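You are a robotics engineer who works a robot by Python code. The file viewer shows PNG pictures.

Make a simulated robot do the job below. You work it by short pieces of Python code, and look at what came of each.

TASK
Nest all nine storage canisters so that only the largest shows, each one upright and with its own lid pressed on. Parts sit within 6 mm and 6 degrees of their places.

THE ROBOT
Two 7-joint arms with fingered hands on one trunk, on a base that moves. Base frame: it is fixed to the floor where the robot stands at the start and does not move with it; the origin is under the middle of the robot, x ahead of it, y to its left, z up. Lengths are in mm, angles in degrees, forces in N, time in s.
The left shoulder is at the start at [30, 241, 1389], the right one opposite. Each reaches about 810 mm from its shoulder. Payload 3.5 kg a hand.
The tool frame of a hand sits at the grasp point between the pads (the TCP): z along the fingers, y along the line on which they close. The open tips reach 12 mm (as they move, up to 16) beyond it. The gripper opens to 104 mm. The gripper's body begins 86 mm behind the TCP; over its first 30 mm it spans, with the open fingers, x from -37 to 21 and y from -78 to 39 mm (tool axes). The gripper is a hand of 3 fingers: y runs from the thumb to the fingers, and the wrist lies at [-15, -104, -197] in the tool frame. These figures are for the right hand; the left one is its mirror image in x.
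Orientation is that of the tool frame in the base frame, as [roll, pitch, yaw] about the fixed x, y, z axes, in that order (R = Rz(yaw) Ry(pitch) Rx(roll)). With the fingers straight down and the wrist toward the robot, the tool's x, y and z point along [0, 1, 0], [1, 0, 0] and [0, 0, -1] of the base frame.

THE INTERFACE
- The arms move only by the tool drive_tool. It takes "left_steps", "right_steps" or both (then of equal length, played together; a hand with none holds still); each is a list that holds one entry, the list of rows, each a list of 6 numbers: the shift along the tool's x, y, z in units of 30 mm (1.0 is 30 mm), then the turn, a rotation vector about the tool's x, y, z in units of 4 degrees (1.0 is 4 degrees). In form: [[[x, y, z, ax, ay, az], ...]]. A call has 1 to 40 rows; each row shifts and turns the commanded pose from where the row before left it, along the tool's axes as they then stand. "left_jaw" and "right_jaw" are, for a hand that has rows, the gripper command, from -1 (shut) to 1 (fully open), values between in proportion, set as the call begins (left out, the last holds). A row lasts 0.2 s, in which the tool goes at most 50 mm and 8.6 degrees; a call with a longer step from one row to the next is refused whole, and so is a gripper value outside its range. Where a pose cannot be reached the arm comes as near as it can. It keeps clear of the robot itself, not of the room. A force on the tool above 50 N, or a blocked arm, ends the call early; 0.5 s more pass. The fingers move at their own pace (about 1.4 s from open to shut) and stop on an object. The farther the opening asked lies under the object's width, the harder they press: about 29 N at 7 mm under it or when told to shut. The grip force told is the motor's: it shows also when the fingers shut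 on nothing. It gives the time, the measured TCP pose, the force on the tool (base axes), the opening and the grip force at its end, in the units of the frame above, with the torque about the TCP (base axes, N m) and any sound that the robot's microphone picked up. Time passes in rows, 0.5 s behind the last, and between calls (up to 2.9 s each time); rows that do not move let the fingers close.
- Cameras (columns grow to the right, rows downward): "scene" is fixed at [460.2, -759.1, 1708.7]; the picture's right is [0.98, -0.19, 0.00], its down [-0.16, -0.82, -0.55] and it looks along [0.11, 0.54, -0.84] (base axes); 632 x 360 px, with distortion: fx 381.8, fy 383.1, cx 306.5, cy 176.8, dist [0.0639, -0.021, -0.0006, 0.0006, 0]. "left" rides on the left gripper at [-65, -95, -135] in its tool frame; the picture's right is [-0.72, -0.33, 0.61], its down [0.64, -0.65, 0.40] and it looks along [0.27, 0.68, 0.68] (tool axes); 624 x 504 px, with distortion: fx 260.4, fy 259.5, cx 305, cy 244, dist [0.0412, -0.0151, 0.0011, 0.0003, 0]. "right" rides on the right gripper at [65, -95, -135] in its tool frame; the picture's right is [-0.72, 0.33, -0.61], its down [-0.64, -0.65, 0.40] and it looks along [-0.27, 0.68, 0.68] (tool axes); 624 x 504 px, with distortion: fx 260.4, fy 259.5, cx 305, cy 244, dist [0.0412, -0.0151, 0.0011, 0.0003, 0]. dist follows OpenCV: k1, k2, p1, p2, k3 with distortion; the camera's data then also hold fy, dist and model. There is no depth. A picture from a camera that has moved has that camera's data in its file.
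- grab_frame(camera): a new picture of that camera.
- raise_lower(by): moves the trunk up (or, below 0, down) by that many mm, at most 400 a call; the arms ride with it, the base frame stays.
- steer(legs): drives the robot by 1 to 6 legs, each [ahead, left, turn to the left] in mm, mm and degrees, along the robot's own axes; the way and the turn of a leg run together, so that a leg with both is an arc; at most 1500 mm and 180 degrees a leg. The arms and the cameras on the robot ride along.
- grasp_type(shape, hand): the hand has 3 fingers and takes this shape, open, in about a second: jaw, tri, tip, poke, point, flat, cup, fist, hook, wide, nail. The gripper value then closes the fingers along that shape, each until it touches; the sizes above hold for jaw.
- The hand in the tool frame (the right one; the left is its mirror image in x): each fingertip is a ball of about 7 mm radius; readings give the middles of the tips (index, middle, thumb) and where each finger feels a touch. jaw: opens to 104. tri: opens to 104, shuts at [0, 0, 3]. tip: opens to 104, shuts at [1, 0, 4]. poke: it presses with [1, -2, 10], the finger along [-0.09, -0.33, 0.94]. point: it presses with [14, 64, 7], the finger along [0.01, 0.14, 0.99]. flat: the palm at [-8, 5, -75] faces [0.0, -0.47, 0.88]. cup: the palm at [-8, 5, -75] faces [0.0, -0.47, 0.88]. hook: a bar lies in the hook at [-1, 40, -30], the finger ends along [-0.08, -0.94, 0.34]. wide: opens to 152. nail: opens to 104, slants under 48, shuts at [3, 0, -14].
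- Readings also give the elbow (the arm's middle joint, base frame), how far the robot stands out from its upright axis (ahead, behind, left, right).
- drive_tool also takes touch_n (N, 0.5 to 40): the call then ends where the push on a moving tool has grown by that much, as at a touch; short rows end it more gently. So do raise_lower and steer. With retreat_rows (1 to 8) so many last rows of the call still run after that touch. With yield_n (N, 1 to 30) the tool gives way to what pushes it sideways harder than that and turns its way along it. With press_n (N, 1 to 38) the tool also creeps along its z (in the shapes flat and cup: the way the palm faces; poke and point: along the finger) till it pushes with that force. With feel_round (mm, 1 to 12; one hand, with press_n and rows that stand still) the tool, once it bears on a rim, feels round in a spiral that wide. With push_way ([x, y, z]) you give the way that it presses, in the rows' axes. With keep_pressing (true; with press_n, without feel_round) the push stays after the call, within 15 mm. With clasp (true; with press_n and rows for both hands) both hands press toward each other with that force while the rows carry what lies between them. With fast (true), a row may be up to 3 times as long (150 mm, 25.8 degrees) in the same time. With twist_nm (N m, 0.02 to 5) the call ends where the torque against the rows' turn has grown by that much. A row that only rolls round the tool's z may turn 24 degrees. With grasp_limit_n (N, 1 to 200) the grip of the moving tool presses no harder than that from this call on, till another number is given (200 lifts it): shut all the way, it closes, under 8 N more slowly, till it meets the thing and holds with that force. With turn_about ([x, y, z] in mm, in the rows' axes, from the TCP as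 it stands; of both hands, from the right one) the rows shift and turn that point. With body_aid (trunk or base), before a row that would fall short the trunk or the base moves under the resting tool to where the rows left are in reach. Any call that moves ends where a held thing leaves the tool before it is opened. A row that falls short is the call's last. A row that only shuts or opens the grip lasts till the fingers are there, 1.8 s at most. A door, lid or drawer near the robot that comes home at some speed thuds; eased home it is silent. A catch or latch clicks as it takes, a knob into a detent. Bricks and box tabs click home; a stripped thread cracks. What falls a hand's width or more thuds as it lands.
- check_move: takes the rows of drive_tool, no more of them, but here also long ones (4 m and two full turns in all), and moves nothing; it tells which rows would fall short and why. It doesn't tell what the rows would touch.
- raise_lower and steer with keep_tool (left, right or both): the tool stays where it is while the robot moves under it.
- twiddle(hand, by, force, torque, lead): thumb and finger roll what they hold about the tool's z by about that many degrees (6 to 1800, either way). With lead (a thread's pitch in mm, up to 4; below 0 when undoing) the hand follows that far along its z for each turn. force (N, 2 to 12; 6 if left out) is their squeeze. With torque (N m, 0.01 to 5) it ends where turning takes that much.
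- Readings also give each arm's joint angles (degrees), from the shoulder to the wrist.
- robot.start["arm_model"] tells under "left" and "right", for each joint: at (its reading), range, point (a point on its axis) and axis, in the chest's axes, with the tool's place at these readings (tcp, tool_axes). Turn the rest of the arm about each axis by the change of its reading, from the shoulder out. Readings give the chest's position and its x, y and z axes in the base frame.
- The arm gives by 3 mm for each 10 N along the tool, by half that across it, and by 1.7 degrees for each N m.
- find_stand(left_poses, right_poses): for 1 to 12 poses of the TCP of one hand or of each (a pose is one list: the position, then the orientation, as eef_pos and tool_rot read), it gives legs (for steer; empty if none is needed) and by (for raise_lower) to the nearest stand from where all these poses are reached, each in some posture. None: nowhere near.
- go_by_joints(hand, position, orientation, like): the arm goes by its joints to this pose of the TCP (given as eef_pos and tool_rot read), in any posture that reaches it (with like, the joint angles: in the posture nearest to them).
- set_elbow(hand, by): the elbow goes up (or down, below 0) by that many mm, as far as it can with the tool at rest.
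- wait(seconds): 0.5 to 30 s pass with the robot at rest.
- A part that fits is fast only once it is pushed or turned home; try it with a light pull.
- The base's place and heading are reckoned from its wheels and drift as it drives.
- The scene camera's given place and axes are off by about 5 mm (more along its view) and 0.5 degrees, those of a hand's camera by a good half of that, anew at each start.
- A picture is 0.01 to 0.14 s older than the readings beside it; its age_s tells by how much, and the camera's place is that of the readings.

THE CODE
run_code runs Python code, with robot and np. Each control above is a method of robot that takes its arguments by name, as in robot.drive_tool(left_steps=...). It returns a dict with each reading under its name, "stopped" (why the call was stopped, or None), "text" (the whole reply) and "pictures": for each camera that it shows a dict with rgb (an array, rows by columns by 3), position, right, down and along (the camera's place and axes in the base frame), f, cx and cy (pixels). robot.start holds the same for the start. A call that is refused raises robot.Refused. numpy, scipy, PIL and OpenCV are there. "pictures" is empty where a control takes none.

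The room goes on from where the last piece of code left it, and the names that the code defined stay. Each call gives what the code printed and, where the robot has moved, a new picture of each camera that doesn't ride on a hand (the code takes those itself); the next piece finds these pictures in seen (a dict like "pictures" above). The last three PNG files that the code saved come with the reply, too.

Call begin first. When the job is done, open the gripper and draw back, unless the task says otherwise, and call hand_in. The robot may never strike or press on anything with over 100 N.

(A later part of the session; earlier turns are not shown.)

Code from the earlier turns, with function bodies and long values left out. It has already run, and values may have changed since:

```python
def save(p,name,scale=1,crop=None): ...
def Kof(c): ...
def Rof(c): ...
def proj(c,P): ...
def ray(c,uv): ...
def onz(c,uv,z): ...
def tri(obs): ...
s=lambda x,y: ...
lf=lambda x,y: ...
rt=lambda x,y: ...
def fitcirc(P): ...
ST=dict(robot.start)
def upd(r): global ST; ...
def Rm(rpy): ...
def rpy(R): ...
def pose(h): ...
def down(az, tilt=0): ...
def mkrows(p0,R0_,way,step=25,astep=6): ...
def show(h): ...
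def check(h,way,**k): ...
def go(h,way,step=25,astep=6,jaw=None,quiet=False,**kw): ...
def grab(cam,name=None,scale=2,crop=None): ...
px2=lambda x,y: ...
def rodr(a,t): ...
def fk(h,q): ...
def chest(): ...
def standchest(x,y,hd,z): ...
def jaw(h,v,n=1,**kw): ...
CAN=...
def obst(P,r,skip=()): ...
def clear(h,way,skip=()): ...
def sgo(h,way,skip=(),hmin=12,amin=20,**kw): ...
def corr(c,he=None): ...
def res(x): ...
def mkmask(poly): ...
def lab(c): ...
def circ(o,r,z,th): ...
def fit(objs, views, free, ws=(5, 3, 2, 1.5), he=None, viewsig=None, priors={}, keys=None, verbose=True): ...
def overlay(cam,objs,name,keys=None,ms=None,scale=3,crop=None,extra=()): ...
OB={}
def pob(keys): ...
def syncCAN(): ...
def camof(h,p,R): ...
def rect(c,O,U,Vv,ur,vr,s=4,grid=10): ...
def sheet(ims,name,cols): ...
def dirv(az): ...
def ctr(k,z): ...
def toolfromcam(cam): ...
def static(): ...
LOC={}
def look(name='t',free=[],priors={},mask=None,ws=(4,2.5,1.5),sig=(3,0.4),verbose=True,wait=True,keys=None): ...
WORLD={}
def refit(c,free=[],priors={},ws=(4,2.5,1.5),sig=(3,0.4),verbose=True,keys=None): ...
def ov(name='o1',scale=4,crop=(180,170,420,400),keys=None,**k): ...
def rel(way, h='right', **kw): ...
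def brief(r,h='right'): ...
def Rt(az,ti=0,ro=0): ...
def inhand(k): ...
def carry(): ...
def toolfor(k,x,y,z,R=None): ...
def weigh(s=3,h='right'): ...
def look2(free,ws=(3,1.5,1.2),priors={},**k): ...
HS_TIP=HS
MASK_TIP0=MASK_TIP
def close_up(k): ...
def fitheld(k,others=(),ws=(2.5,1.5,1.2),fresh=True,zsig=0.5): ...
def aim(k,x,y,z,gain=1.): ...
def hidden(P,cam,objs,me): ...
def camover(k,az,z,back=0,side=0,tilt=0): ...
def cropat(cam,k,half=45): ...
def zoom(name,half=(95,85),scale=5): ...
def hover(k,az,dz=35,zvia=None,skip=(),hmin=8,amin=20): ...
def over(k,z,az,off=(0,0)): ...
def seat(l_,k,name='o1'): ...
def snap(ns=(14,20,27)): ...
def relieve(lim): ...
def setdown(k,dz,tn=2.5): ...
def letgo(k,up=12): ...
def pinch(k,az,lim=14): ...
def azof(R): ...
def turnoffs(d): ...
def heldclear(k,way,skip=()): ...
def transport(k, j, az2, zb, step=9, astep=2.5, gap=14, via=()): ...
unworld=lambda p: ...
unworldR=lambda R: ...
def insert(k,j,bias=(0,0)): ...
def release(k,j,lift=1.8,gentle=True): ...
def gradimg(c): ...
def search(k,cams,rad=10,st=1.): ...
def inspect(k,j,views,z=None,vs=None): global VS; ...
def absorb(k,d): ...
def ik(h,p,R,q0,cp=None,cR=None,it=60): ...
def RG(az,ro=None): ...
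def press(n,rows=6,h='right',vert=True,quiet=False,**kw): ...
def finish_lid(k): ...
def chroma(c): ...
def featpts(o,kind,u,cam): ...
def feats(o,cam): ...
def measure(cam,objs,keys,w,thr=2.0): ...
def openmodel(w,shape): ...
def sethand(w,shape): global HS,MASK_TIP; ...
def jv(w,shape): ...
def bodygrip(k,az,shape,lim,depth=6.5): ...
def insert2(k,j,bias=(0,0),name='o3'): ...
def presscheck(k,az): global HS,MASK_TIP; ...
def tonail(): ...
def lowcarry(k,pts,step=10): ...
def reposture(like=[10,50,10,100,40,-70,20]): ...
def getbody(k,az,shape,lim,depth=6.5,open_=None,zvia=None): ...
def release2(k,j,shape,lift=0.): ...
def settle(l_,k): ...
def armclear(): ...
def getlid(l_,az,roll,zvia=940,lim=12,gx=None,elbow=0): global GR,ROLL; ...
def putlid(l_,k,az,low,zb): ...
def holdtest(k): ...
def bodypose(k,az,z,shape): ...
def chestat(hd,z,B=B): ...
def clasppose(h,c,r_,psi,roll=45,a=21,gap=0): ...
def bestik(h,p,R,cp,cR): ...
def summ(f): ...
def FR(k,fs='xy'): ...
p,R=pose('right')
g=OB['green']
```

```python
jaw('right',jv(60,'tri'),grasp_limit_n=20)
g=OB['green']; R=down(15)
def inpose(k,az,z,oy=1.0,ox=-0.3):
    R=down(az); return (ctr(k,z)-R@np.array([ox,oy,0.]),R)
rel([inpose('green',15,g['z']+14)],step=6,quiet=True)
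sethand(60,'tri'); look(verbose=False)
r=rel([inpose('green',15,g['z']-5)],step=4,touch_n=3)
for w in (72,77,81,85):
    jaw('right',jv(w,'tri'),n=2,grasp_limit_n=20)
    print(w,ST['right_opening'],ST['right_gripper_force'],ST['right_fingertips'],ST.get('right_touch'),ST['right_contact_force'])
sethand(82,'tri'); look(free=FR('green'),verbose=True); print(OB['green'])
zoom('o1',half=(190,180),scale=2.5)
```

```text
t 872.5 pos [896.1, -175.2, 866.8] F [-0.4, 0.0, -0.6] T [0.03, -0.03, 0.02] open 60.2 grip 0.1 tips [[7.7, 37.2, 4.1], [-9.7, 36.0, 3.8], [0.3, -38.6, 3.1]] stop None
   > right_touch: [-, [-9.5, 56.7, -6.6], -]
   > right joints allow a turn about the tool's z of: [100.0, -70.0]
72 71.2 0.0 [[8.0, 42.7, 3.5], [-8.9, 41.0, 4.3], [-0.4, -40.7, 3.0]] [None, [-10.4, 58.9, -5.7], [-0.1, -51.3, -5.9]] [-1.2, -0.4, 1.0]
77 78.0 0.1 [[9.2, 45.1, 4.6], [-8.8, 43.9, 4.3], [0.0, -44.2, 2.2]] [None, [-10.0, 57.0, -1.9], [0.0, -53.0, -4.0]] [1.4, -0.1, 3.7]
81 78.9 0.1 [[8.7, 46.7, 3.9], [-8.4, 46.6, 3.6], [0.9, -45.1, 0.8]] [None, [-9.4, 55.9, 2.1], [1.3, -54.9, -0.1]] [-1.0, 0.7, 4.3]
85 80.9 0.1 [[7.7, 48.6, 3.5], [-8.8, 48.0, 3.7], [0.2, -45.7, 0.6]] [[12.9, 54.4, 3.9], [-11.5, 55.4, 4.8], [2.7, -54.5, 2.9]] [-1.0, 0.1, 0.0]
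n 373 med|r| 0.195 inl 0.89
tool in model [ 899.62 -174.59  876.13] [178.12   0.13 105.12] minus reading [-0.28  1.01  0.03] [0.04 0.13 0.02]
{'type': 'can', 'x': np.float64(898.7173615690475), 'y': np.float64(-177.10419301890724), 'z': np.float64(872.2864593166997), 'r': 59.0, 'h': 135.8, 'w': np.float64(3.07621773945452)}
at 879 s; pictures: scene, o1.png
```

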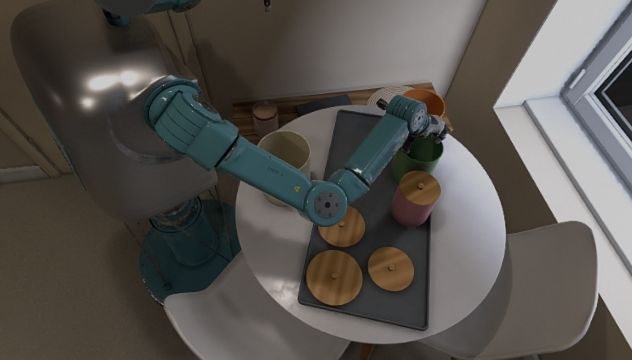

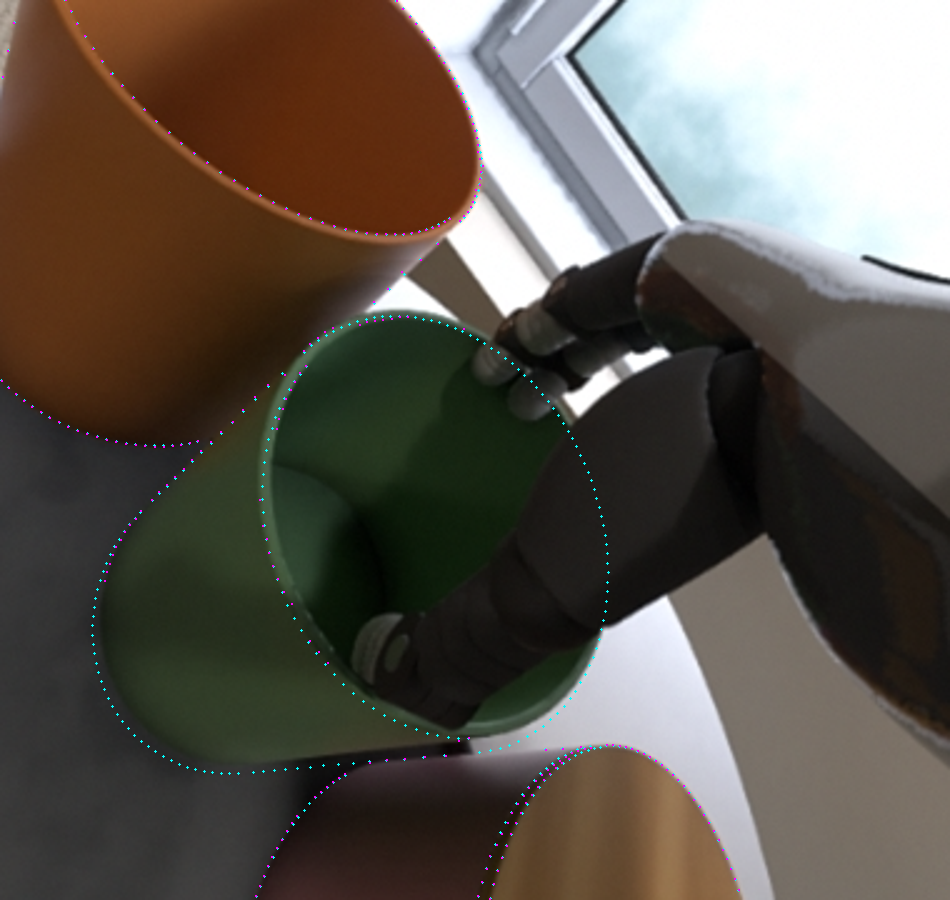

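```python
show('right')
print(ST['text'])
OB['green'].update(tx=0.0,ty=0.0)
look(free=FR('green',('x','y','z','tx','ty')),verbose=True,ws=(6,4,2.5,1.5)); print(OB['green'])
zoom('o1',half=(190,180),scale=2.5)
```

```text
right t 879.1 pos [899.9, -175.6, 876.1] rot [178.0, 0.2, 105.1] F [-0.7, 1.2, -0.4] T [0.04, -0.03, 0.01] open 81.3 grip 0.1 elbow [568.8, -368.5, 1002.4] q [45.2, 48.7, -20.2, 86.0, 38.6, -71.3, 24.0] chest [208.8, -39.9, 1159.0] stop None
t: 879.1
left_eef_pos: [600.6, 216.6, 1092.1]
left_tool_rot: [159.9, 0.3, 89.8]
left_contact_force: [0.5, 0.4, -0.4]
left_mean force: [-0.17, -0.06, 0.27]
left_ft_torque: [-0.04, 0.03, 0.01]
left_opening: 103.9
left_gripper_force: 0.1
left_shape: jaw
left_fingertips: [[-6.1, 58.3, 2.5], [11.0, 59.1, 3.7], [0.1, -59.1, 2.2]]
left_joint angles: [72.6, 20.0, -39.8, 120.6, 38.6, -94.6, 36.4]
left_elbow: [308.3, 381.9, 1042.9]
right_eef_pos: [899.9, -175.6, 876.1]
right_tool_rot: [178.0, 0.2, 105.1]
right_contact_force: [-0.7, 1.2, -0.4]
right_mean force: [0.15, 0.27, 0.38]
right_ft_torque: [0.04, -0.03, 0.01]
right_opening: 81.3
right_gripper_force: 0.1
right_shape: tri
right_fingertips: [[9.1, 49.2, 4.1], [-8.8, 48.0, 3.7], [1.9, -46.5, 1.7]]
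right_touch: [[13.1, 55.4, 4.1], [-10.5, 55.8, 5.2], [3.5, -53.8, 2.9]]
right_joint angles: [45.2, 48.7, -20.2, 86.0, 38.6, -71.3, 24.0]
right_elbow: [568.8, -368.5, 1002.4]
trunk travel left (down, up): [-253.0, 501.0]
robot x, y, heading: [158.6, -68.8, 28.3]
stands out: [674.0, 240.0, 396.0, 532.0]
chest position: [208.8, -39.9, 1159.0]
chest axes: [[0.8683, 0.4667, -0.1682], [-0.4735, 0.8808, -0.0001], [0.1482, 0.0797, 0.9857]]
n 415 med|r| 0.163 inl 0.91
tool in model [ 899.53 -174.71  876.23] [178.14   0.12 105.11] minus reading [-0.27  0.99  0.03] [0.04 0.16 0.01]
{'type': 'can', 'x': np.float64(898.1708355636272), 'y': np.float64(-176.89070534773276), 'z': np.float64(876.0369919972492), 'r': 59.0, 'h': 135.8, 'w': np.float64(3.07621773945452), 'tx': np.float64(0.40720010804496687), 'ty': np.float64(-1.5655357992959726)}
at 880 s; pictures: scene, o1.png
```

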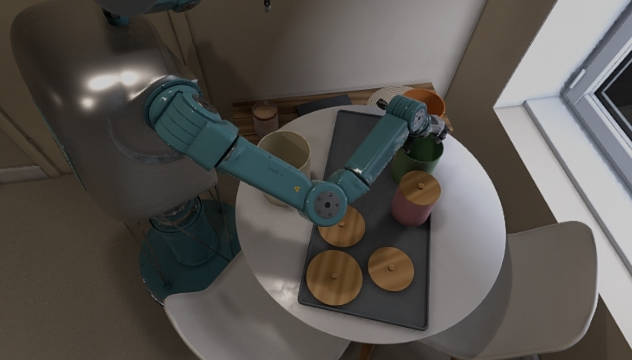

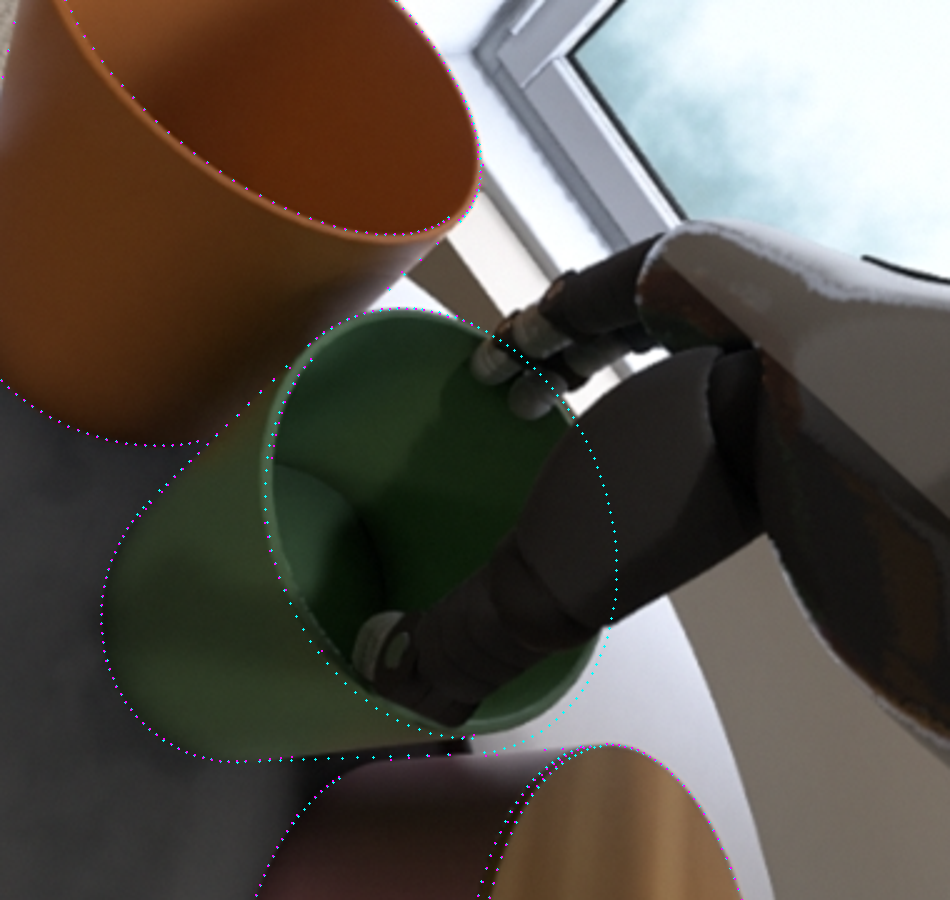

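```python
for w in (79,74,60):
    jaw('right',jv(w,'tri'),n=2,grasp_limit_n=20)
    print(w,ST['right_eef_pos'],ST['right_tool_rot'],ST['right_opening'],ST.get('right_touch'),ST['right_contact_force'])
sethand(60,'tri')
p,R=pose('right')
go('right',[(p+[0,0,35],down(15))],step=7)
OB['green'].update(tx=0.0,ty=0.0,z=872.29)
look(free=FR('green',('x','y')),verbose=True,ws=(6,4,2.5,1.5)); print(OB['green'])
zoom('o1',half=(190,180),scale=2.5)
```

```text
79 [900.2, -175.8, 875.8] [178.0, 0.2, 105.1] 78.1 [None, None, [3.4, -54.7, 2.7]] [0.1, 0.8, -0.3]
74 [900.0, -175.6, 875.9] [178.1, 0.1, 105.0] 71.3 [None, None, [3.4, -54.7, 2.7]] [-0.2, 0.4, 0.8]
60 [900.0, -175.7, 875.9] [178.0, 0.1, 105.0] 60.1 [None, None, [3.4, -54.7, 2.7]] [0.2, -1.0, -0.4]
right t 884.2 pos [898.4, -174.3, 910.4] rot [-179.9, 0.2, 105.0] F [0.1, -0.7, 0.5] T [-0.02, 0.02, -0.01] open 60.0 grip 0.1 elbow [586.2, -361.8, 1017.8] q [50.8, 48.9, -20.6, 85.6, 40.8, -78.1, 22.6] chest [209.3, -40.0, 1159.3] stop None
n 496 med|r| 0.127 inl 0.97
tool in model [ 899.45 -174.63  911.02] [-179.75    0.28  105.12] minus reading [ 1.05 -0.43  0.42] [-0.11  0.13  0.12]
{'type': 'can', 'x': np.float64(901.40312268722), 'y': np.float64(-176.34458180761567), 'z': 872.29, 'r': 59.0, 'h': 135.8, 'w': np.float64(3.07621773945452), 'tx': 0.0, 'ty': 0.0}
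at 885 s; pictures: scene, o1.png
```

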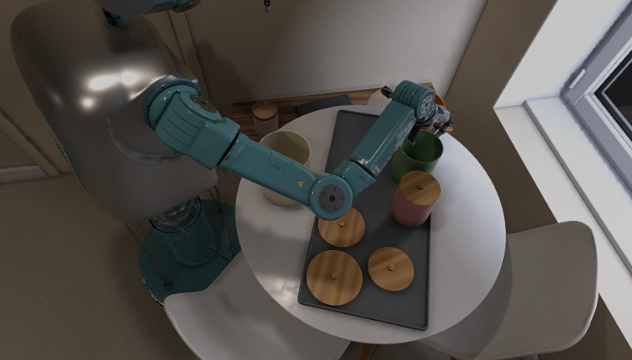

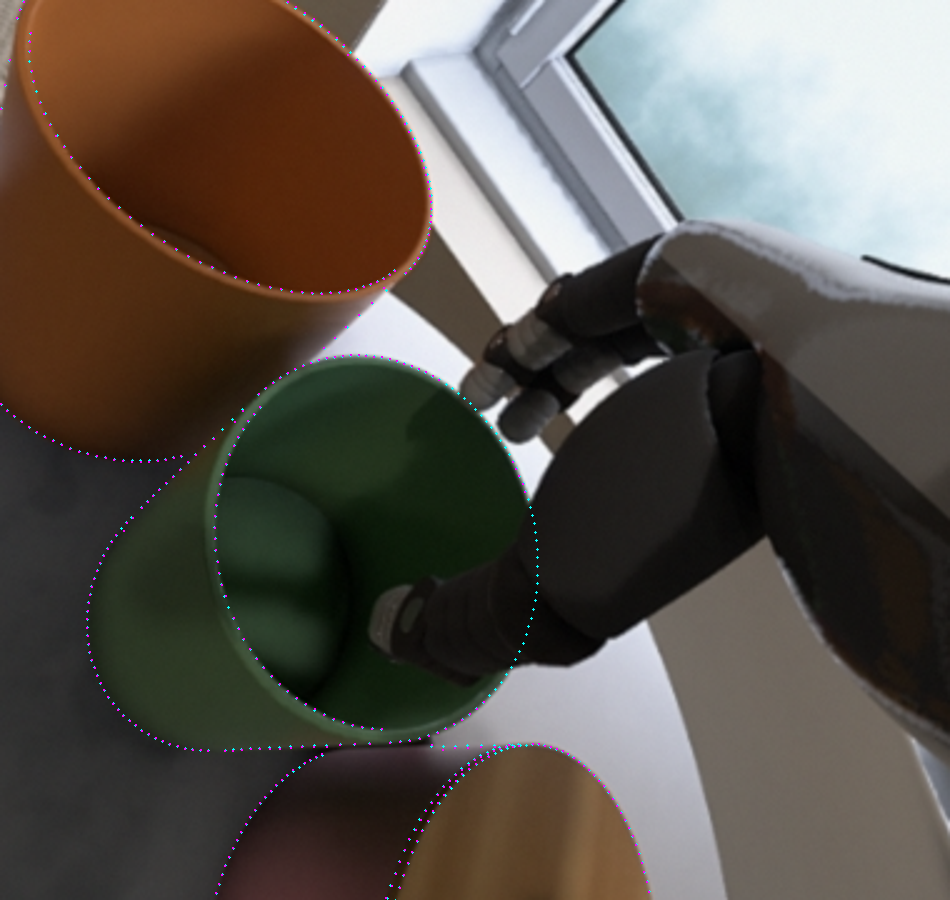

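```python
print(type(HS_TIP),np.shape(HS_TIP) if not isinstance(HS_TIP,list) else len(HS_TIP)); print(HS_TIP[:60])
print(CAN)
import dis
dis.dis(clasppose)
print(obst(np.array([800,-200,900.]),5))
```

```text
<class 'list'> 15
[((0, -15, 3), 7.5), ((0, -26, -17), 9), ((0, -34, -45), 11), ((0, -45, -70), 24), ((1, 14, 3), 7), ((1, 23, -9), 7.5), ((2, 33, -33), 9), ((3, 32, -60), 10), ((-12, 33, -33), 9), ((-12, 32, -60), 10), ((-8, 5, -115), 36), ((-8, -45, -120), 36), ((-15, -70, -150), 42), ((-15, -104, -197), 55), ((65, -95, -135), 28)]
{'pink': [np.float64(857.3362091961051), np.float64(-297.10374434831357), 52.5, 868.0], 'green': [np.float64(897.5951440461422), np.float64(-175.3799736268882), 59.0, np.float64(872.2864593166997)], 'orange': [np.float64(945.2239088568947), np.float64(-47.31761432002846), 65.5, np.float64(890.3682291572188)], 'beige': [np.float64(522.8514076241858), np.float64(-146.78438134480447), 72.0, np.float64(902.1717914858747)]}
  7           RESUME                   0

  8           LOAD_FAST                0 (h)
              LOAD_CONST               1 ('right')
              COMPARE_OP              88 (bool(==))
              POP_JUMP_IF_FALSE        2 (to L1)
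              LOAD_CONST               2 (1)
              JUMP_FORWARD             1 (to L2)
      L1:     LOAD_CONST               3 (-1)
      L2:     STORE_FAST               7 (s_)
              LOAD_GLOBAL              1 (down + NULL)
              LOAD_FAST                3 (psi)
              CALL                     1
              LOAD_GLOBAL              2 (Rot)
              LOAD_ATTR                5 (from_euler + NULL|self)
              LOAD_CONST               4 ('y')
              LOAD_FAST_LOAD_FAST    116 (s_, roll)
              BINARY_OP                5 (*)
              LOAD_CONST               5 (True)
              LOAD_CONST               6 (('degrees',))
              CALL_KW                  3
              LOAD_ATTR                7 (as_matrix + NULL|self)
              CALL                     0
              BINARY_OP                4 (@)
              STORE_FAST               8 (R)

  9           LOAD_GLOBAL              8 (np)
              LOAD_ATTR               11 (array + NULL|self)
              LOAD_FAST                1 (c)
              LOAD_GLOBAL             12 (float)
              CALL                     2
              LOAD_FAST                7 (s_)
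              LOAD_GLOBAL             15 (dirv + NULL)
              LOAD_FAST                3 (psi)
              LOAD_CONST               7 (90)
              BINARY_OP                0 (+)
              CALL                     1
              BINARY_OP                5 (*)
              LOAD_GLOBAL              8 (np)
              LOAD_ATTR               17 (sqrt + NULL|self)
              LOAD_FAST                2 (r_)
              LOAD_CONST               8 (7)
              BINARY_OP                0 (+)
              LOAD_CONST               9 (2)
              BINARY_OP                8 (**)
              LOAD_FAST_LOAD_FAST     85 (a, a)
              BINARY_OP                5 (*)
              BINARY_OP               10 (-)
              CALL                     1
              LOAD_FAST                6 (gap)
              BINARY_OP                0 (+)
              BINARY_OP                5 (*)
              BINARY_OP               10 (-)
              STORE_FAST_LOAD_FAST   153 (mid, mid)
              LOAD_FAST                8 (R)
              LOAD_GLOBAL              8 (np)
              LOAD_ATTR               11 (array + NULL|self)
              LOAD_CONST              10 (0.5)
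              LOAD_FAST                7 (s_)
              BINARY_OP                5 (*)
              LOAD_CONST              11 (0)
              LOAD_CONST              12 (3.3)
              BUILD_LIST               3
              CALL                     1
              BINARY_OP                4 (@)
              BINARY_OP               10 (-)
              LOAD_FAST                8 (R)
              BUILD_TUPLE              2
              RETURN_VALUE
(np.float64(45.029834804054914), 'green')
at 885 s; pictures: none, as the robot has not moved
```

```python
def handclear(h,p,R,skip=(),HSx=None,tips=True):
    m=np.array([1,1,1.]) if h=='right' else np.array([-1,1,1.])
    return min((obst(p+R@(np.array(c)*m),r,skip) for c,r in (HSx or HS_TIP)),key=lambda t:t[0])
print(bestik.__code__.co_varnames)
syncCAN(); CAN0={k:list(v) for k,v in CAN.items()}
for psi in (-15,-5):
  cp,cR=chestat(psi,1090)
  for G in ((750,-200),(735,-230),(745,-170),(720,-190)):
    CAN['green'][0:2]=G
    out=[]
    for h in ('right','left'):
        p,R=clasppose(h,(857.3,-297.1,850),52.5,psi,gap=10)
        d=handclear(h,p,R,skip=('pink',))
        out.append((h,round(d[0]),d[1],bestik(h,p,R,cp,cR)[0] if G==(750,-200) else ''))
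    print(psi,G,out)
syncCAN()
```

```text
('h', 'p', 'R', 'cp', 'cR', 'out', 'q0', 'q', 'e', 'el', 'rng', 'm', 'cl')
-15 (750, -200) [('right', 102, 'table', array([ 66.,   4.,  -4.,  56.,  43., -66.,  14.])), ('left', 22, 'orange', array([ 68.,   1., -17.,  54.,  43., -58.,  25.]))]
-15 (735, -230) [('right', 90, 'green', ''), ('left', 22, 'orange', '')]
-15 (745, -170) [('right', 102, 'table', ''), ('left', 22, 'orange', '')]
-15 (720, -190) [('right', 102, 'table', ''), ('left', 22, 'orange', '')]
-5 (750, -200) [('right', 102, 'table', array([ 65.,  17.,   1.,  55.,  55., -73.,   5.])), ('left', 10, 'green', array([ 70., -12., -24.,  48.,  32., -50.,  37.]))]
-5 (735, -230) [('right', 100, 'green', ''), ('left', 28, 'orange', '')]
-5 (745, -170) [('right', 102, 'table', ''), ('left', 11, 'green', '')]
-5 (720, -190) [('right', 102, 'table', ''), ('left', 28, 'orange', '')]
at 885 s; pictures: none, as the robot has not moved
```

```python
jaw('right',jv(34,'tri'),grasp_limit_n=18); sethand(34,'tri')
def rimpose(k,az,z):
    o=OB[k]; return (ctr(k,z)+dirv(az)*(o['r']-1.5),down(az))
g=OB['green']
rel([rimpose('green',5,g['z']+32)],step=12,quiet=True)
look(free=FR('green'),verbose=False)
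rel([rimpose('green',5,g['z']+14)],step=6,quiet=True)
look(free=FR('green'),verbose=False)
r=rel([rimpose('green',5,g['z']-8)],step=4,touch_n=3)
look(free=FR('green'),verbose=True); print(OB['green'],rimpose('green',5,g['z']-8)[0])
zoom('o1',half=(190,180),scale=2.5)
```

```text
t 891.3 pos [956.6, -171.8, 863.3] F [0.1, 0.2, 0.1] T [0.0, 0.01, 0.01] open 31.4 grip 0.0 tips [[9.9, 24.3, 3.7], [-8.9, 23.9, 3.9], [0.7, -24.4, 2.7]] stop None
   > right joints allow a turn about the tool's z of: [60.0, -50.0]
n 282 med|r| 0.144 inl 0.98
tool in model [ 958.71 -171.44  863.85] [179.92  -0.2   94.94] minus reading [2.11 0.26 0.45] [-0.12  0.21  0.15]
{'type': 'can', 'x': np.float64(901.4780247732812), 'y': np.float64(-176.26899778522227), 'z': 872.29, 'r': 59.0, 'h': 135.8, 'w': np.float64(3.07621773945452), 'tx': 0.0, 'ty': 0.0} [ 958.76 -171.26  864.29]
at 892 s; pictures: scene, o1.png
```

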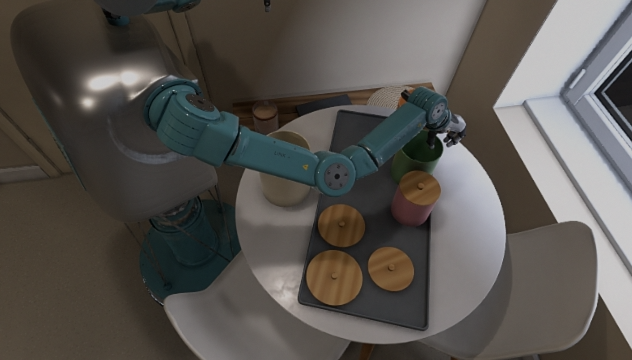

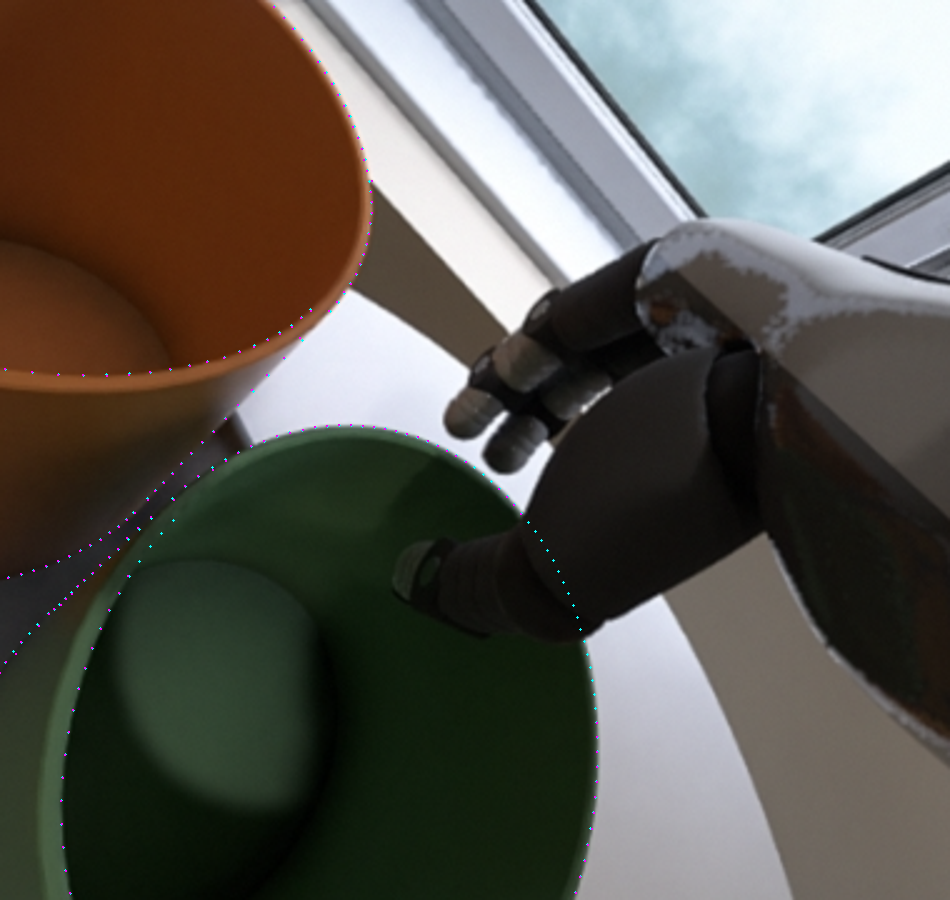

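```python
r=jaw('right',-1,n=3,grasp_limit_n=20); brief(ST)
sethand(4,'tri')
look(free=FR('green',('x','y','tx','ty')),verbose=False); print(OB['green'])
weigh(1)
p0=LOC['p'].copy(); R0_=LOC['R'].copy(); g0=np.array([OB['green']['x'],OB['green']['y']])
def dragto(k,xy,step=5):
    o=OB[k]; d=np.array([xy[0]-o['x'],xy[1]-o['y'],0.])
    p=LOC['p']+d; p[2]=ZD
    r=rel([(p,RD)],step=step,touch_n=8)
    o['x'],o['y']=xy; o['unsure']=True
    look(verbose=False); o.pop('unsure')
    look(free=FR(k,('x','y','z','tx','ty')),verbose=False,ws=(6,4,2.5,1.5),priors={})
    print(k,{f:round(float(o[f]),2) for f in ('x','y','z','tx','ty')},'tool',LOC['p'],ST['right_contact_force'])
    return r
ZD=p0[2]; RD=R0_
r=dragto('green',(856,-172))
zoom('o1',half=(190,180),scale=2.5)
```

```text
t 893.7 pos [956.6, -171.7, 863.1] F [-0.1, 1.3, -0.8] T [0.01, -0.01, -0.06] open 0.0 grip 20.2 tips [[10.9, 1.8, 4.1], [-5.9, 3.5, 3.2], [1.1, -9.4, 3.5]] stop None
   > right_mean force: [0.03, 0.02, -0.13]
   > right_touch: [[11.3, -2.1, 3.6], [-7.8, -0.5, 3.4], [0.4, -4.2, 3.8]]
   > right joints allow a turn about the tool's z of: [60.0, -50.0]
{'type': 'can', 'x': np.float64(900.182582379912), 'y': np.float64(-178.47859034684384), 'z': 872.29, 'r': 59.0, 'h': 135.8, 'w': np.float64(3.07621773945452), 'tx': np.float64(-0.9970273790397696), 'ty': np.float64(-0.3374713129541361)}
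mean force [-0.1, 0.57, -0.04] grip 20.1 open 0.0
t 897.5 pos [913.3, -165.0, 862.9] F [0.2, 0.1, 0.3] T [-0.03, -0.01, -0.06] open 0.0 grip 20.9 tips [[9.3, 3.1, 3.7], [-6.6, 4.4, 2.9], [1.0, -9.1, 3.5]] stop None
   > right_touch: [[8.4, -0.6, 4.1], [-6.5, -1.4, 3.2], [1.4, -3.9, 2.5]]
   > right joints allow a turn about the tool's z of: [80.0, -70.0]
green {'x': 855.77, 'y': -172.6, 'z': 872.95, 'tx': -0.09, 'ty': 0.02} tool [ 914.32 -165.59  863.75] [-0.6, -0.6, 0.5]
at 899 s; pictures: scene, o1.png
```

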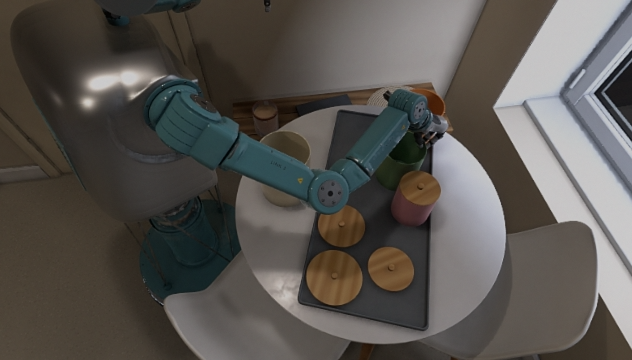

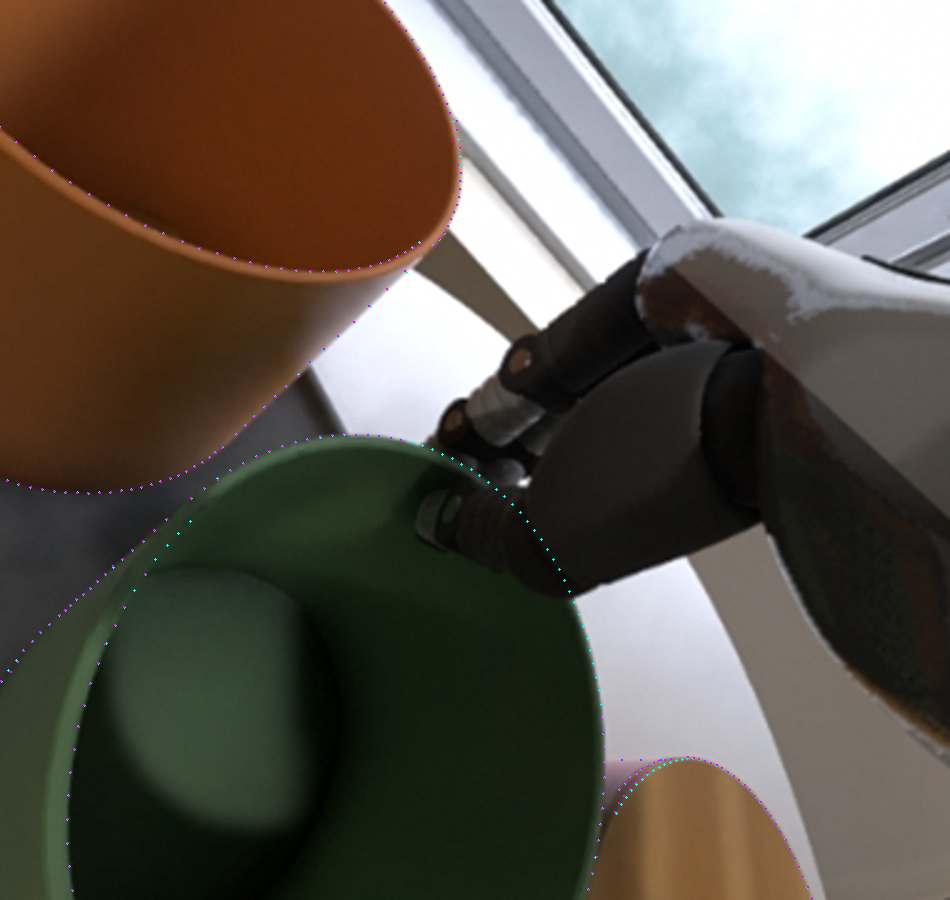

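```python
r=dragto('green',(800,-180))
if not r['stopped']: r=dragto('green',(742,-205))
zoom('o1',half=(190,180),scale=2.5)
```

```text
t 901.4 pos [857.7, -172.6, 862.9] F [-1.2, 0.9, 1.0] T [-0.02, -0.03, -0.01] open 0.0 grip 20.2 tips [[10.1, 3.1, 3.5], [-7.2, 3.9, 3.0], [1.0, -9.1, 3.5]] stop None
   > right_touch: [[9.0, -0.7, 4.4], [-6.5, -1.4, 2.7], [2.0, -3.8, 3.2]]
   > right joints allow a turn about the tool's z of: [120.0, -110.0]
green {'x': 799.19, 'y': -179.15, 'z': 873.21, 'tx': -0.09, 'ty': -0.16} tool [ 857.78 -173.05  864.17] [0.9, 0.2, -0.6]
t 905.4 pos [799.5, -198.8, 863.3] F [1.5, 0.4, 0.3] T [-0.01, 0.01, -0.01] open 0.0 grip 19.8 tips [[10.9, 3.0, 4.1], [-7.2, 3.9, 3.0], [2.4, -8.4, 2.9]] stop None
   > right_touch: [[10.8, -0.3, 4.0], [-6.2, 0.1, 4.0], [1.8, -4.3, 2.6]]
   > right joints allow a turn about the tool's z of: [50.0, -200.0]
green {'x': 741.75, 'y': -202.99, 'z': 874.34, 'tx': 0.21, 'ty': 0.44} tool [ 800.08 -199.04  865.02] [-0.6, 0.0, 0.1]
at 906 s; pictures: scene, o1.png
```

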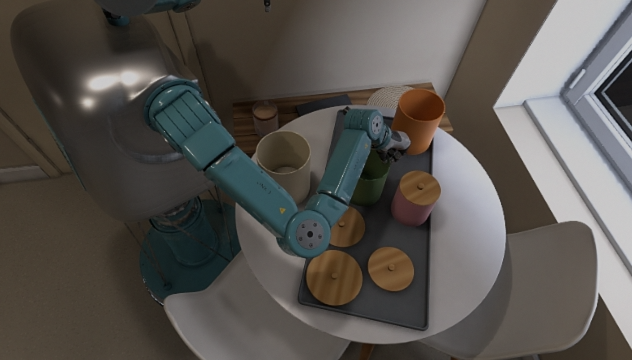

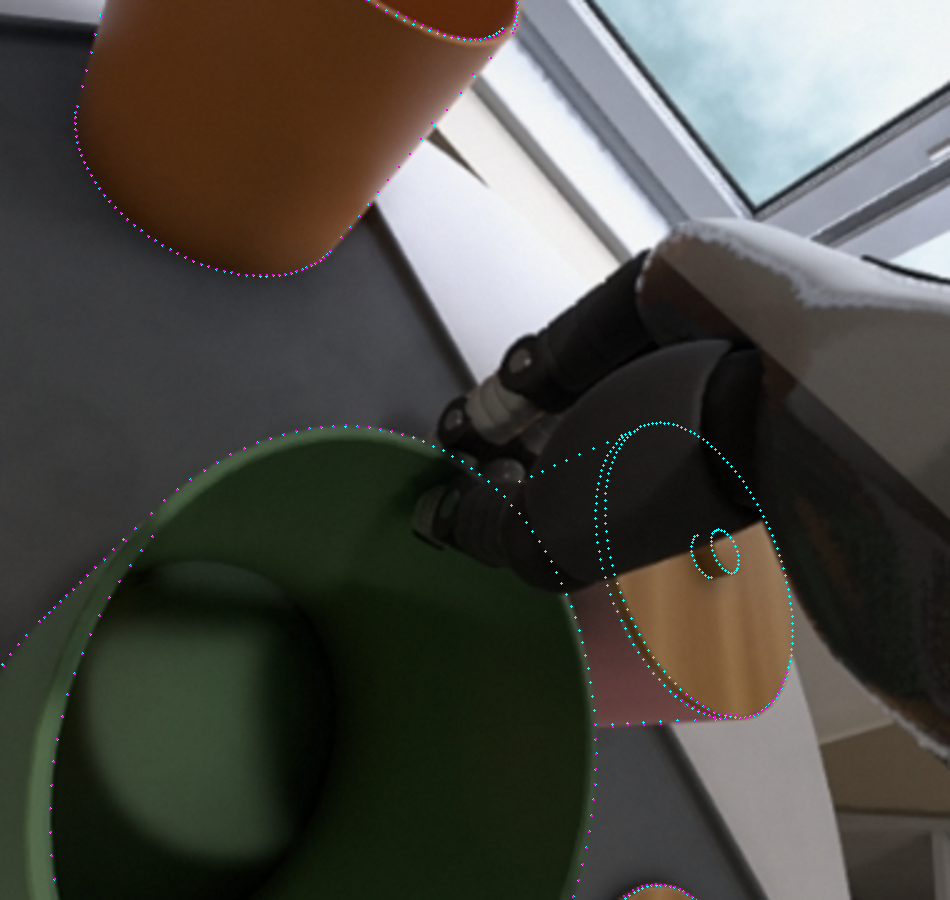

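```python
rel([(LOC['p']-[0,0,1.0],LOC['R'])],step=1,quiet=True)
jaw('right',jv(34,'tri'),n=2); sethand(34,'tri')
p,R=pose('right'); go('right',[(p+[0,0,50],R)],step=8)
OB['green'].update(tx=0.0,ty=0.0,z=872.3)
syncCAN()
V=[]
for P,az in (((790,-205,935),5),((760,-240,945),-15),((770,-200,945),30)):
    r=sgo('right',[(np.array(P,float),down(az))],quiet=True,hmin=8)
    c=look(free=FR('green',('x','y','z')),verbose=False,ws=(5,2.5,1.5)); print({f:round(float(OB['green'][f]),2) for f in ('x','y','z')},LOC['p']-pose('right')[0])
zoom('o1',half=(250,220),scale=2)
```

```text
right t 910.5 pos [799.7, -199.6, 913.5] rot [-180.0, -0.4, 94.8] F [-0.6, 0.1, -0.1] T [-0.02, 0.02, -0.03] open 31.8 grip 0.1 elbow [535.6, -431.2, 1016.4] q [29.6, 59.5, -10.6, 115.3, 39.3, -87.3, 47.8] chest [209.3, -39.9, 1159.2] stop None
{'x': 740.77, 'y': -202.62, 'z': 873.28} [-0.8  -0.72  0.58]
{'x': 740.98, 'y': -202.34, 'z': 873.59} [0.14 0.84 0.99]
{'x': 741.24, 'y': -202.37, 'z': 873.84} [0.34 0.04 0.98]
at 916 s; pictures: scene, o1.png
```

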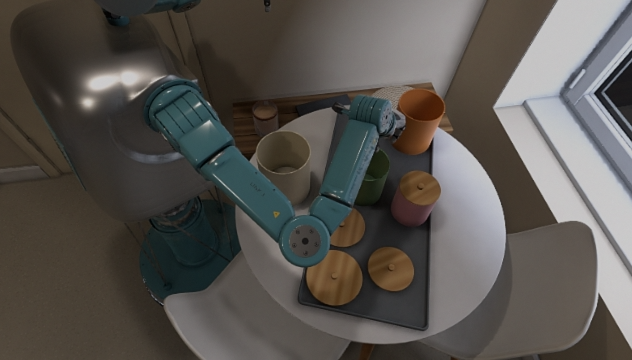

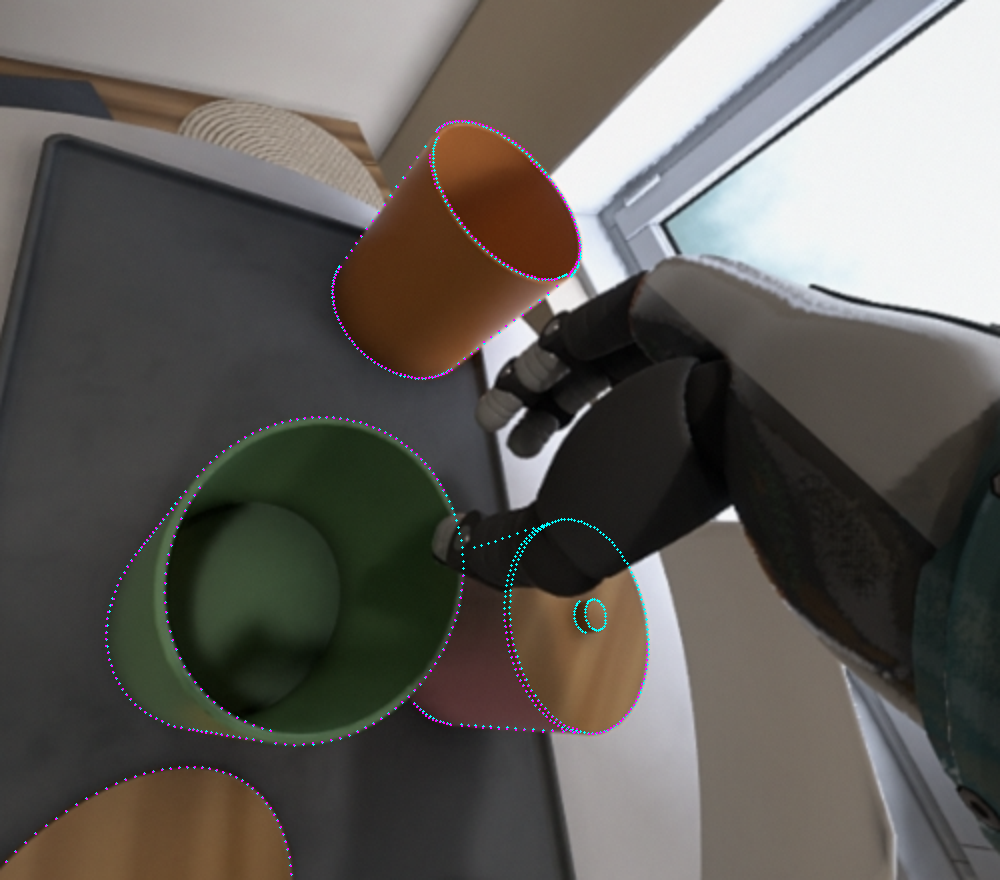

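```python
OB['green'].update(x=741.0,y=-202.4,z=873.3); syncCAN()
r=sgo('right',[(np.array([770,-200,1000.]),down(30)),(np.array([745,0,1020.]),down(28))],quiet=True)
upd(robot.grasp_type(shape='tip',hand='right')); jaw('right',jv(27,'tip'),grasp_limit_n=200)
upd(robot.grasp_type(shape='tip',hand='left')); jaw('left',jv(27,'tip'),grasp_limit_n=200)
HS=HS_TIP; MASK_TIP=MASK_TIP0
show('right'); show('left'); print(ST['right_fingertips'],ST['left_fingertips'])
r=upd(robot.steer(legs=[[0,0,-43.3]]))
print(r['stopped'],ST['robot x, y, heading'],ST['chest position'],ST['stands out'])
show('right'); show('left')
```

```text
right t 924.1 pos [747.3, 0.4, 1017.5] rot [-179.7, 0.3, 118.1] F [-0.3, 0.3, 0.1] T [-0.01, 0.03, 0.03] open 24.4 grip 0.0 elbow [624.0, -281.8, 1053.0] q [70.4, 37.6, -38.4, 111.5, 45.0, -104.2, 44.5] chest [209.3, -40.0, 1159.3] stop None
left t 924.1 pos [600.7, 216.6, 1092.1] rot [159.9, 0.3, 89.8] F [0.5, 0.1, 0.7] T [0.0, -0.01, 0.03] open 27.5 grip 0.1 elbow [308.3, 381.9, 1042.9] q [72.6, 20.0, -39.8, 120.6, 38.6, -94.6, 36.4] chest [209.3, -40.0, 1159.3] stop None
[[0.0, 20.8, 3.6], [-9.4, -3.7, -47.0], [-0.4, -21.6, 3.0]] [[0.4, 18.5, 3.0], [8.6, -3.7, -47.8], [0.0, -19.6, 1.7]]
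None [153.1, -63.3, -16.0] [214.5, -85.1, 1157.7] [598.0, 240.0, 396.0, 487.0]
right t 926.4 pos [629.6, -427.9, 1018.0] rot [-179.7, 0.2, 74.1] F [-0.9, -0.1, 0.7] T [-0.02, -0.01, 0.01] open 24.4 grip 0.1 elbow [341.5, -550.1, 1054.1] q [70.4, 37.6, -38.4, 111.6, 45.0, -104.1, 44.5] chest [214.5, -85.1, 1157.7] stop None
left t 926.4 pos [673.9, -173.0, 1092.4] rot [160.0, 0.1, 45.9] F [0.2, 0.0, -0.2] T [0.0, 0.0, -0.01] open 29.0 grip 0.1 elbow [580.0, 151.9, 1044.3] q [72.6, 20.0, -39.9, 120.5, 38.6, -94.7, 36.4] chest [214.5, -85.1, 1157.7] stop None
at 926 s; pictures: scene
```

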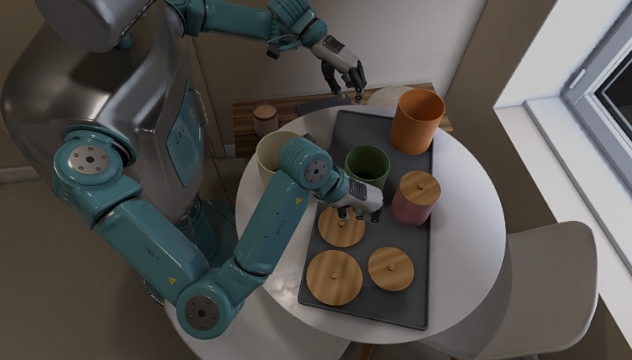

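```python
print(WORLD)
c=look(verbose=True,ws=(8,4,2.5,1.5),sig=(6,1.0))
zoom('o1',half=(300,240),scale=1.8)
B=np.array([153.1,-63.3,0.]); PSI=-16.0
for z in (1160,1120,1090):
    cp,cR=chestat(PSI,z,B)
    for cc in ((857.3,-297.1,850),(857.3,-297.1,1000),(741,-202.4,1000),(741,-202.4,880)):
        print(z,cc,[bestik(h,*clasppose(h,cc,52.5,PSI),cp,cR) for h in ('right','left')])
```

```text
{}
n 899 med|r| 0.153 inl 0.92
tool in model [ 629.09 -425.54 1018.9 ] [-179.8     0.06   74.36] minus reading [-0.91  1.96  0.8 ] [ 0.21 -0.16  0.26]
1160 (857.3, -297.1, 850) [(array([ 75.,   1., -10.,  14.,  61., -45.,  -9.]), np.float64(2.0), array([ 443., -394., 1072.]), 155, 'pink'), (array([ 78.,  -5., -16.,   8.,  63., -38.,  -7.]), np.float64(7.1), array([ 558.,   40., 1051.]), 59, 'orange')]
1160 (857.3, -297.1, 1000) [(array([ 76.,   1.,  -4.,  45.,  40., -68.,  17.]), np.float64(0.0), array([ 437., -400., 1060.]), 193, 'beige'), (array([ 77.,  -2., -13.,  42.,  42., -61.,  24.]), np.float64(0.0), array([ 568.,   50., 1068.]), 153, 'beige')]
1160 (741, -202.4, 1000) [(array([ 50.,  -2.,  -9.,  98.,  31., -86.,  39.]), np.float64(0.1), array([ 374., -360.,  945.]), 130, 'beige'), (array([ 49.,   4.,  -5.,  99.,  38., -88.,  36.]), np.float64(0.0), array([506., 107., 943.]), 128, 'beige')]
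1160 (741, -202.4, 880) [(array([ 37.,  -2.,  -9.,  91.,  31., -70.,  29.]), np.float64(0.1), array([ 326., -348.,  903.]), 105, 'beige'), (array([ 37.,   4.,  -5.,  92.,  39., -72.,  25.]), np.float64(0.0), array([458., 120., 902.]), 106, 'beige')]
1120 (857.3, -297.1, 850) [(array([ 68.,   1.,  -4.,  42.,  44., -58.,   8.]), np.float64(0.0), array([ 429., -397.,  971.]), 149, 'beige'), (array([ 70.,  -1., -16.,  39.,  48., -50.,  16.]), np.float64(0.1), array([563.,  54., 980.]), 55, 'orange')]
1120 (857.3, -297.1, 1000) [(array([ 78.,   2.,  -4.,  52.,  39., -74.,  22.]), np.float64(0.1), array([ 449., -405., 1022.]), 173, 'beige'), (array([ 80.,  -1., -13.,  50.,  40., -68.,  29.]), np.float64(0.0), array([ 582.,   49., 1029.]), 126, 'beige')]
1120 (741, -202.4, 1000) [(array([ 56.,  -2.,  -9., 101.,  31., -92.,  43.]), np.float64(0.0), array([ 400., -367.,  919.]), 119, 'beige'), (array([ 55.,   5.,  -5., 102.,  39., -94.,  41.]), np.float64(0.0), array([532., 100., 918.]), 118, 'beige')]
1120 (741, -202.4, 880) [(array([ 41.,  -2., -10.,  98.,  30., -77.,  34.]), np.float64(0.0), array([ 344., -354.,  867.]), 71, 'table'), (array([ 41.,   5.,  -5.,  99.,  38., -79.,  30.]), np.float64(0.1), array([476., 117., 866.]), 84, 'table')]
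1090 (857.3, -297.1, 850) [(array([ 68.,   2.,  -4.,  52.,  42., -64.,  14.]), np.float64(0.0), array([ 432., -401.,  931.]), 133, 'table'), (array([ 70.,   0., -16.,  50.,  44., -57.,  23.]), np.float64(0.1), array([569.,  60., 938.]), 55, 'orange')]
1090 (857.3, -297.1, 1000) [(array([ 82.,   2.,  -4.,  57.,  39., -78.,  26.]), np.float64(0.0), array([ 460., -410.,  998.]), 162, 'beige'), (array([ 83.,  -1., -12.,  55.,  39., -73.,  33.]), np.float64(0.0), array([ 593.,   47., 1004.]), 111, 'beige')]
1090 (741, -202.4, 1000) [(array([ 63.,   3., -14., 103.,  37., -93.,  52.]), np.float64(0.1), array([ 416., -400.,  907.]), 109, 'table'), (array([ 62.,  12., -11., 105.,  46., -93.,  50.]), np.float64(0.1), array([563., 131., 909.]), 114, 'table')]
1090 (741, -202.4, 880) [(array([ 45.,  -2., -10., 102.,  30., -82.,  37.]), np.float64(0.0), array([ 360., -359.,  842.]), 44, 'table'), (array([ 44.,   5.,  -5., 103.,  38., -84.,  34.]), np.float64(0.0), array([493., 114., 841.]), 56, 'table')]
at 927 s; pictures: scene, o1.png
```

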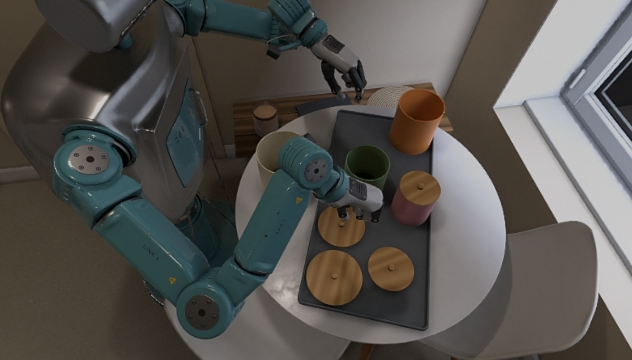

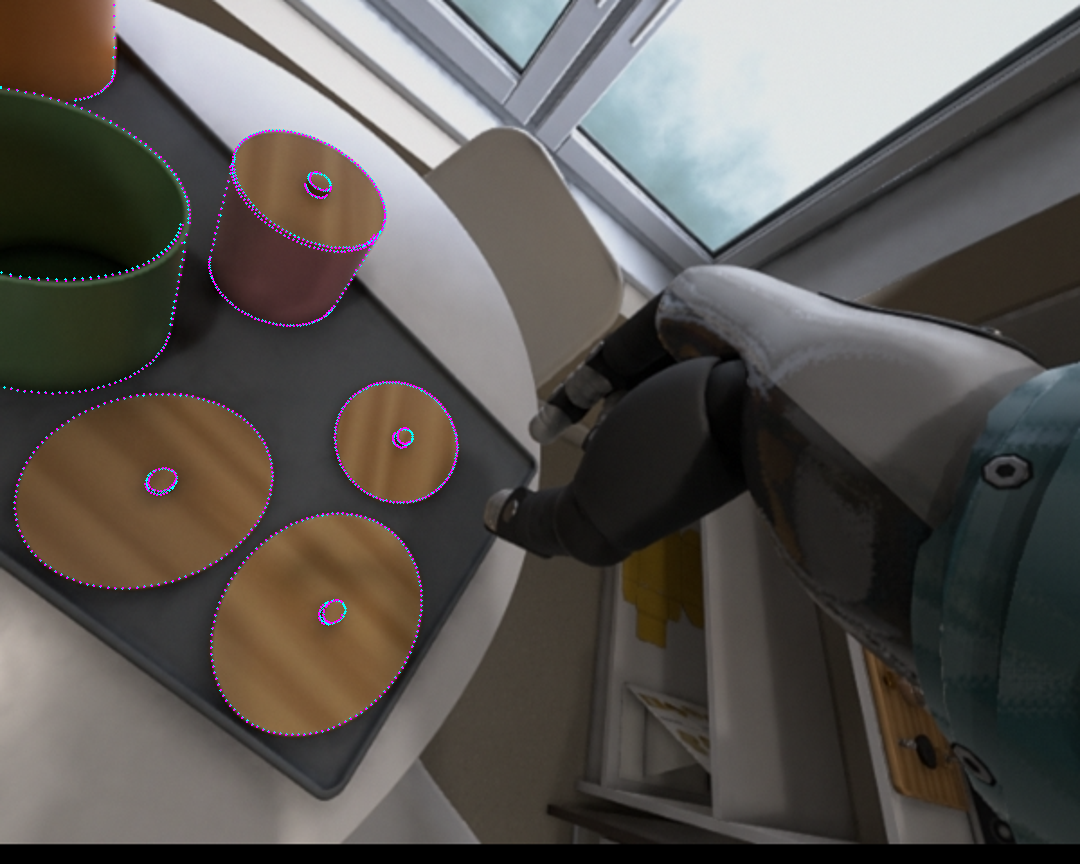

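```python
r=upd(robot.raise_lower(by=-50)); print(r['stopped'],ST['chest position']); 
syncCAN(); HS=HS_TIP
pk=OB['pink']; cc=np.array([pk['x'],pk['y'],pk['z']])
for h in ('right','left'):
    w=[clasppose(h,cc+[-40*0.96,40*0.28,110],52.5,PSI,gap=35)]
    print(h,check(h,w).split('\n')[0] if isinstance(check(h,w),str) else check(h,w),clear(h,w))
```

```text
None [231.2, -90.4, 1109.6]
right every row is in reach ({'hand': (103, 'pink'), 'arm': (112, 'chair')}, np.float64(0.0), array([ 67.25,  14.91, -14.79,  75.26,  51.4 , -75.7 ,  33.71]))
left every row is in reach ({'hand': (93, 'green'), 'arm': (132, 'beige')}, np.float64(0.0), array([ 68.17,   8.82, -17.72,  74.56,  46.  , -74.03,  37.56]))
at 928 s; pictures: scene
```

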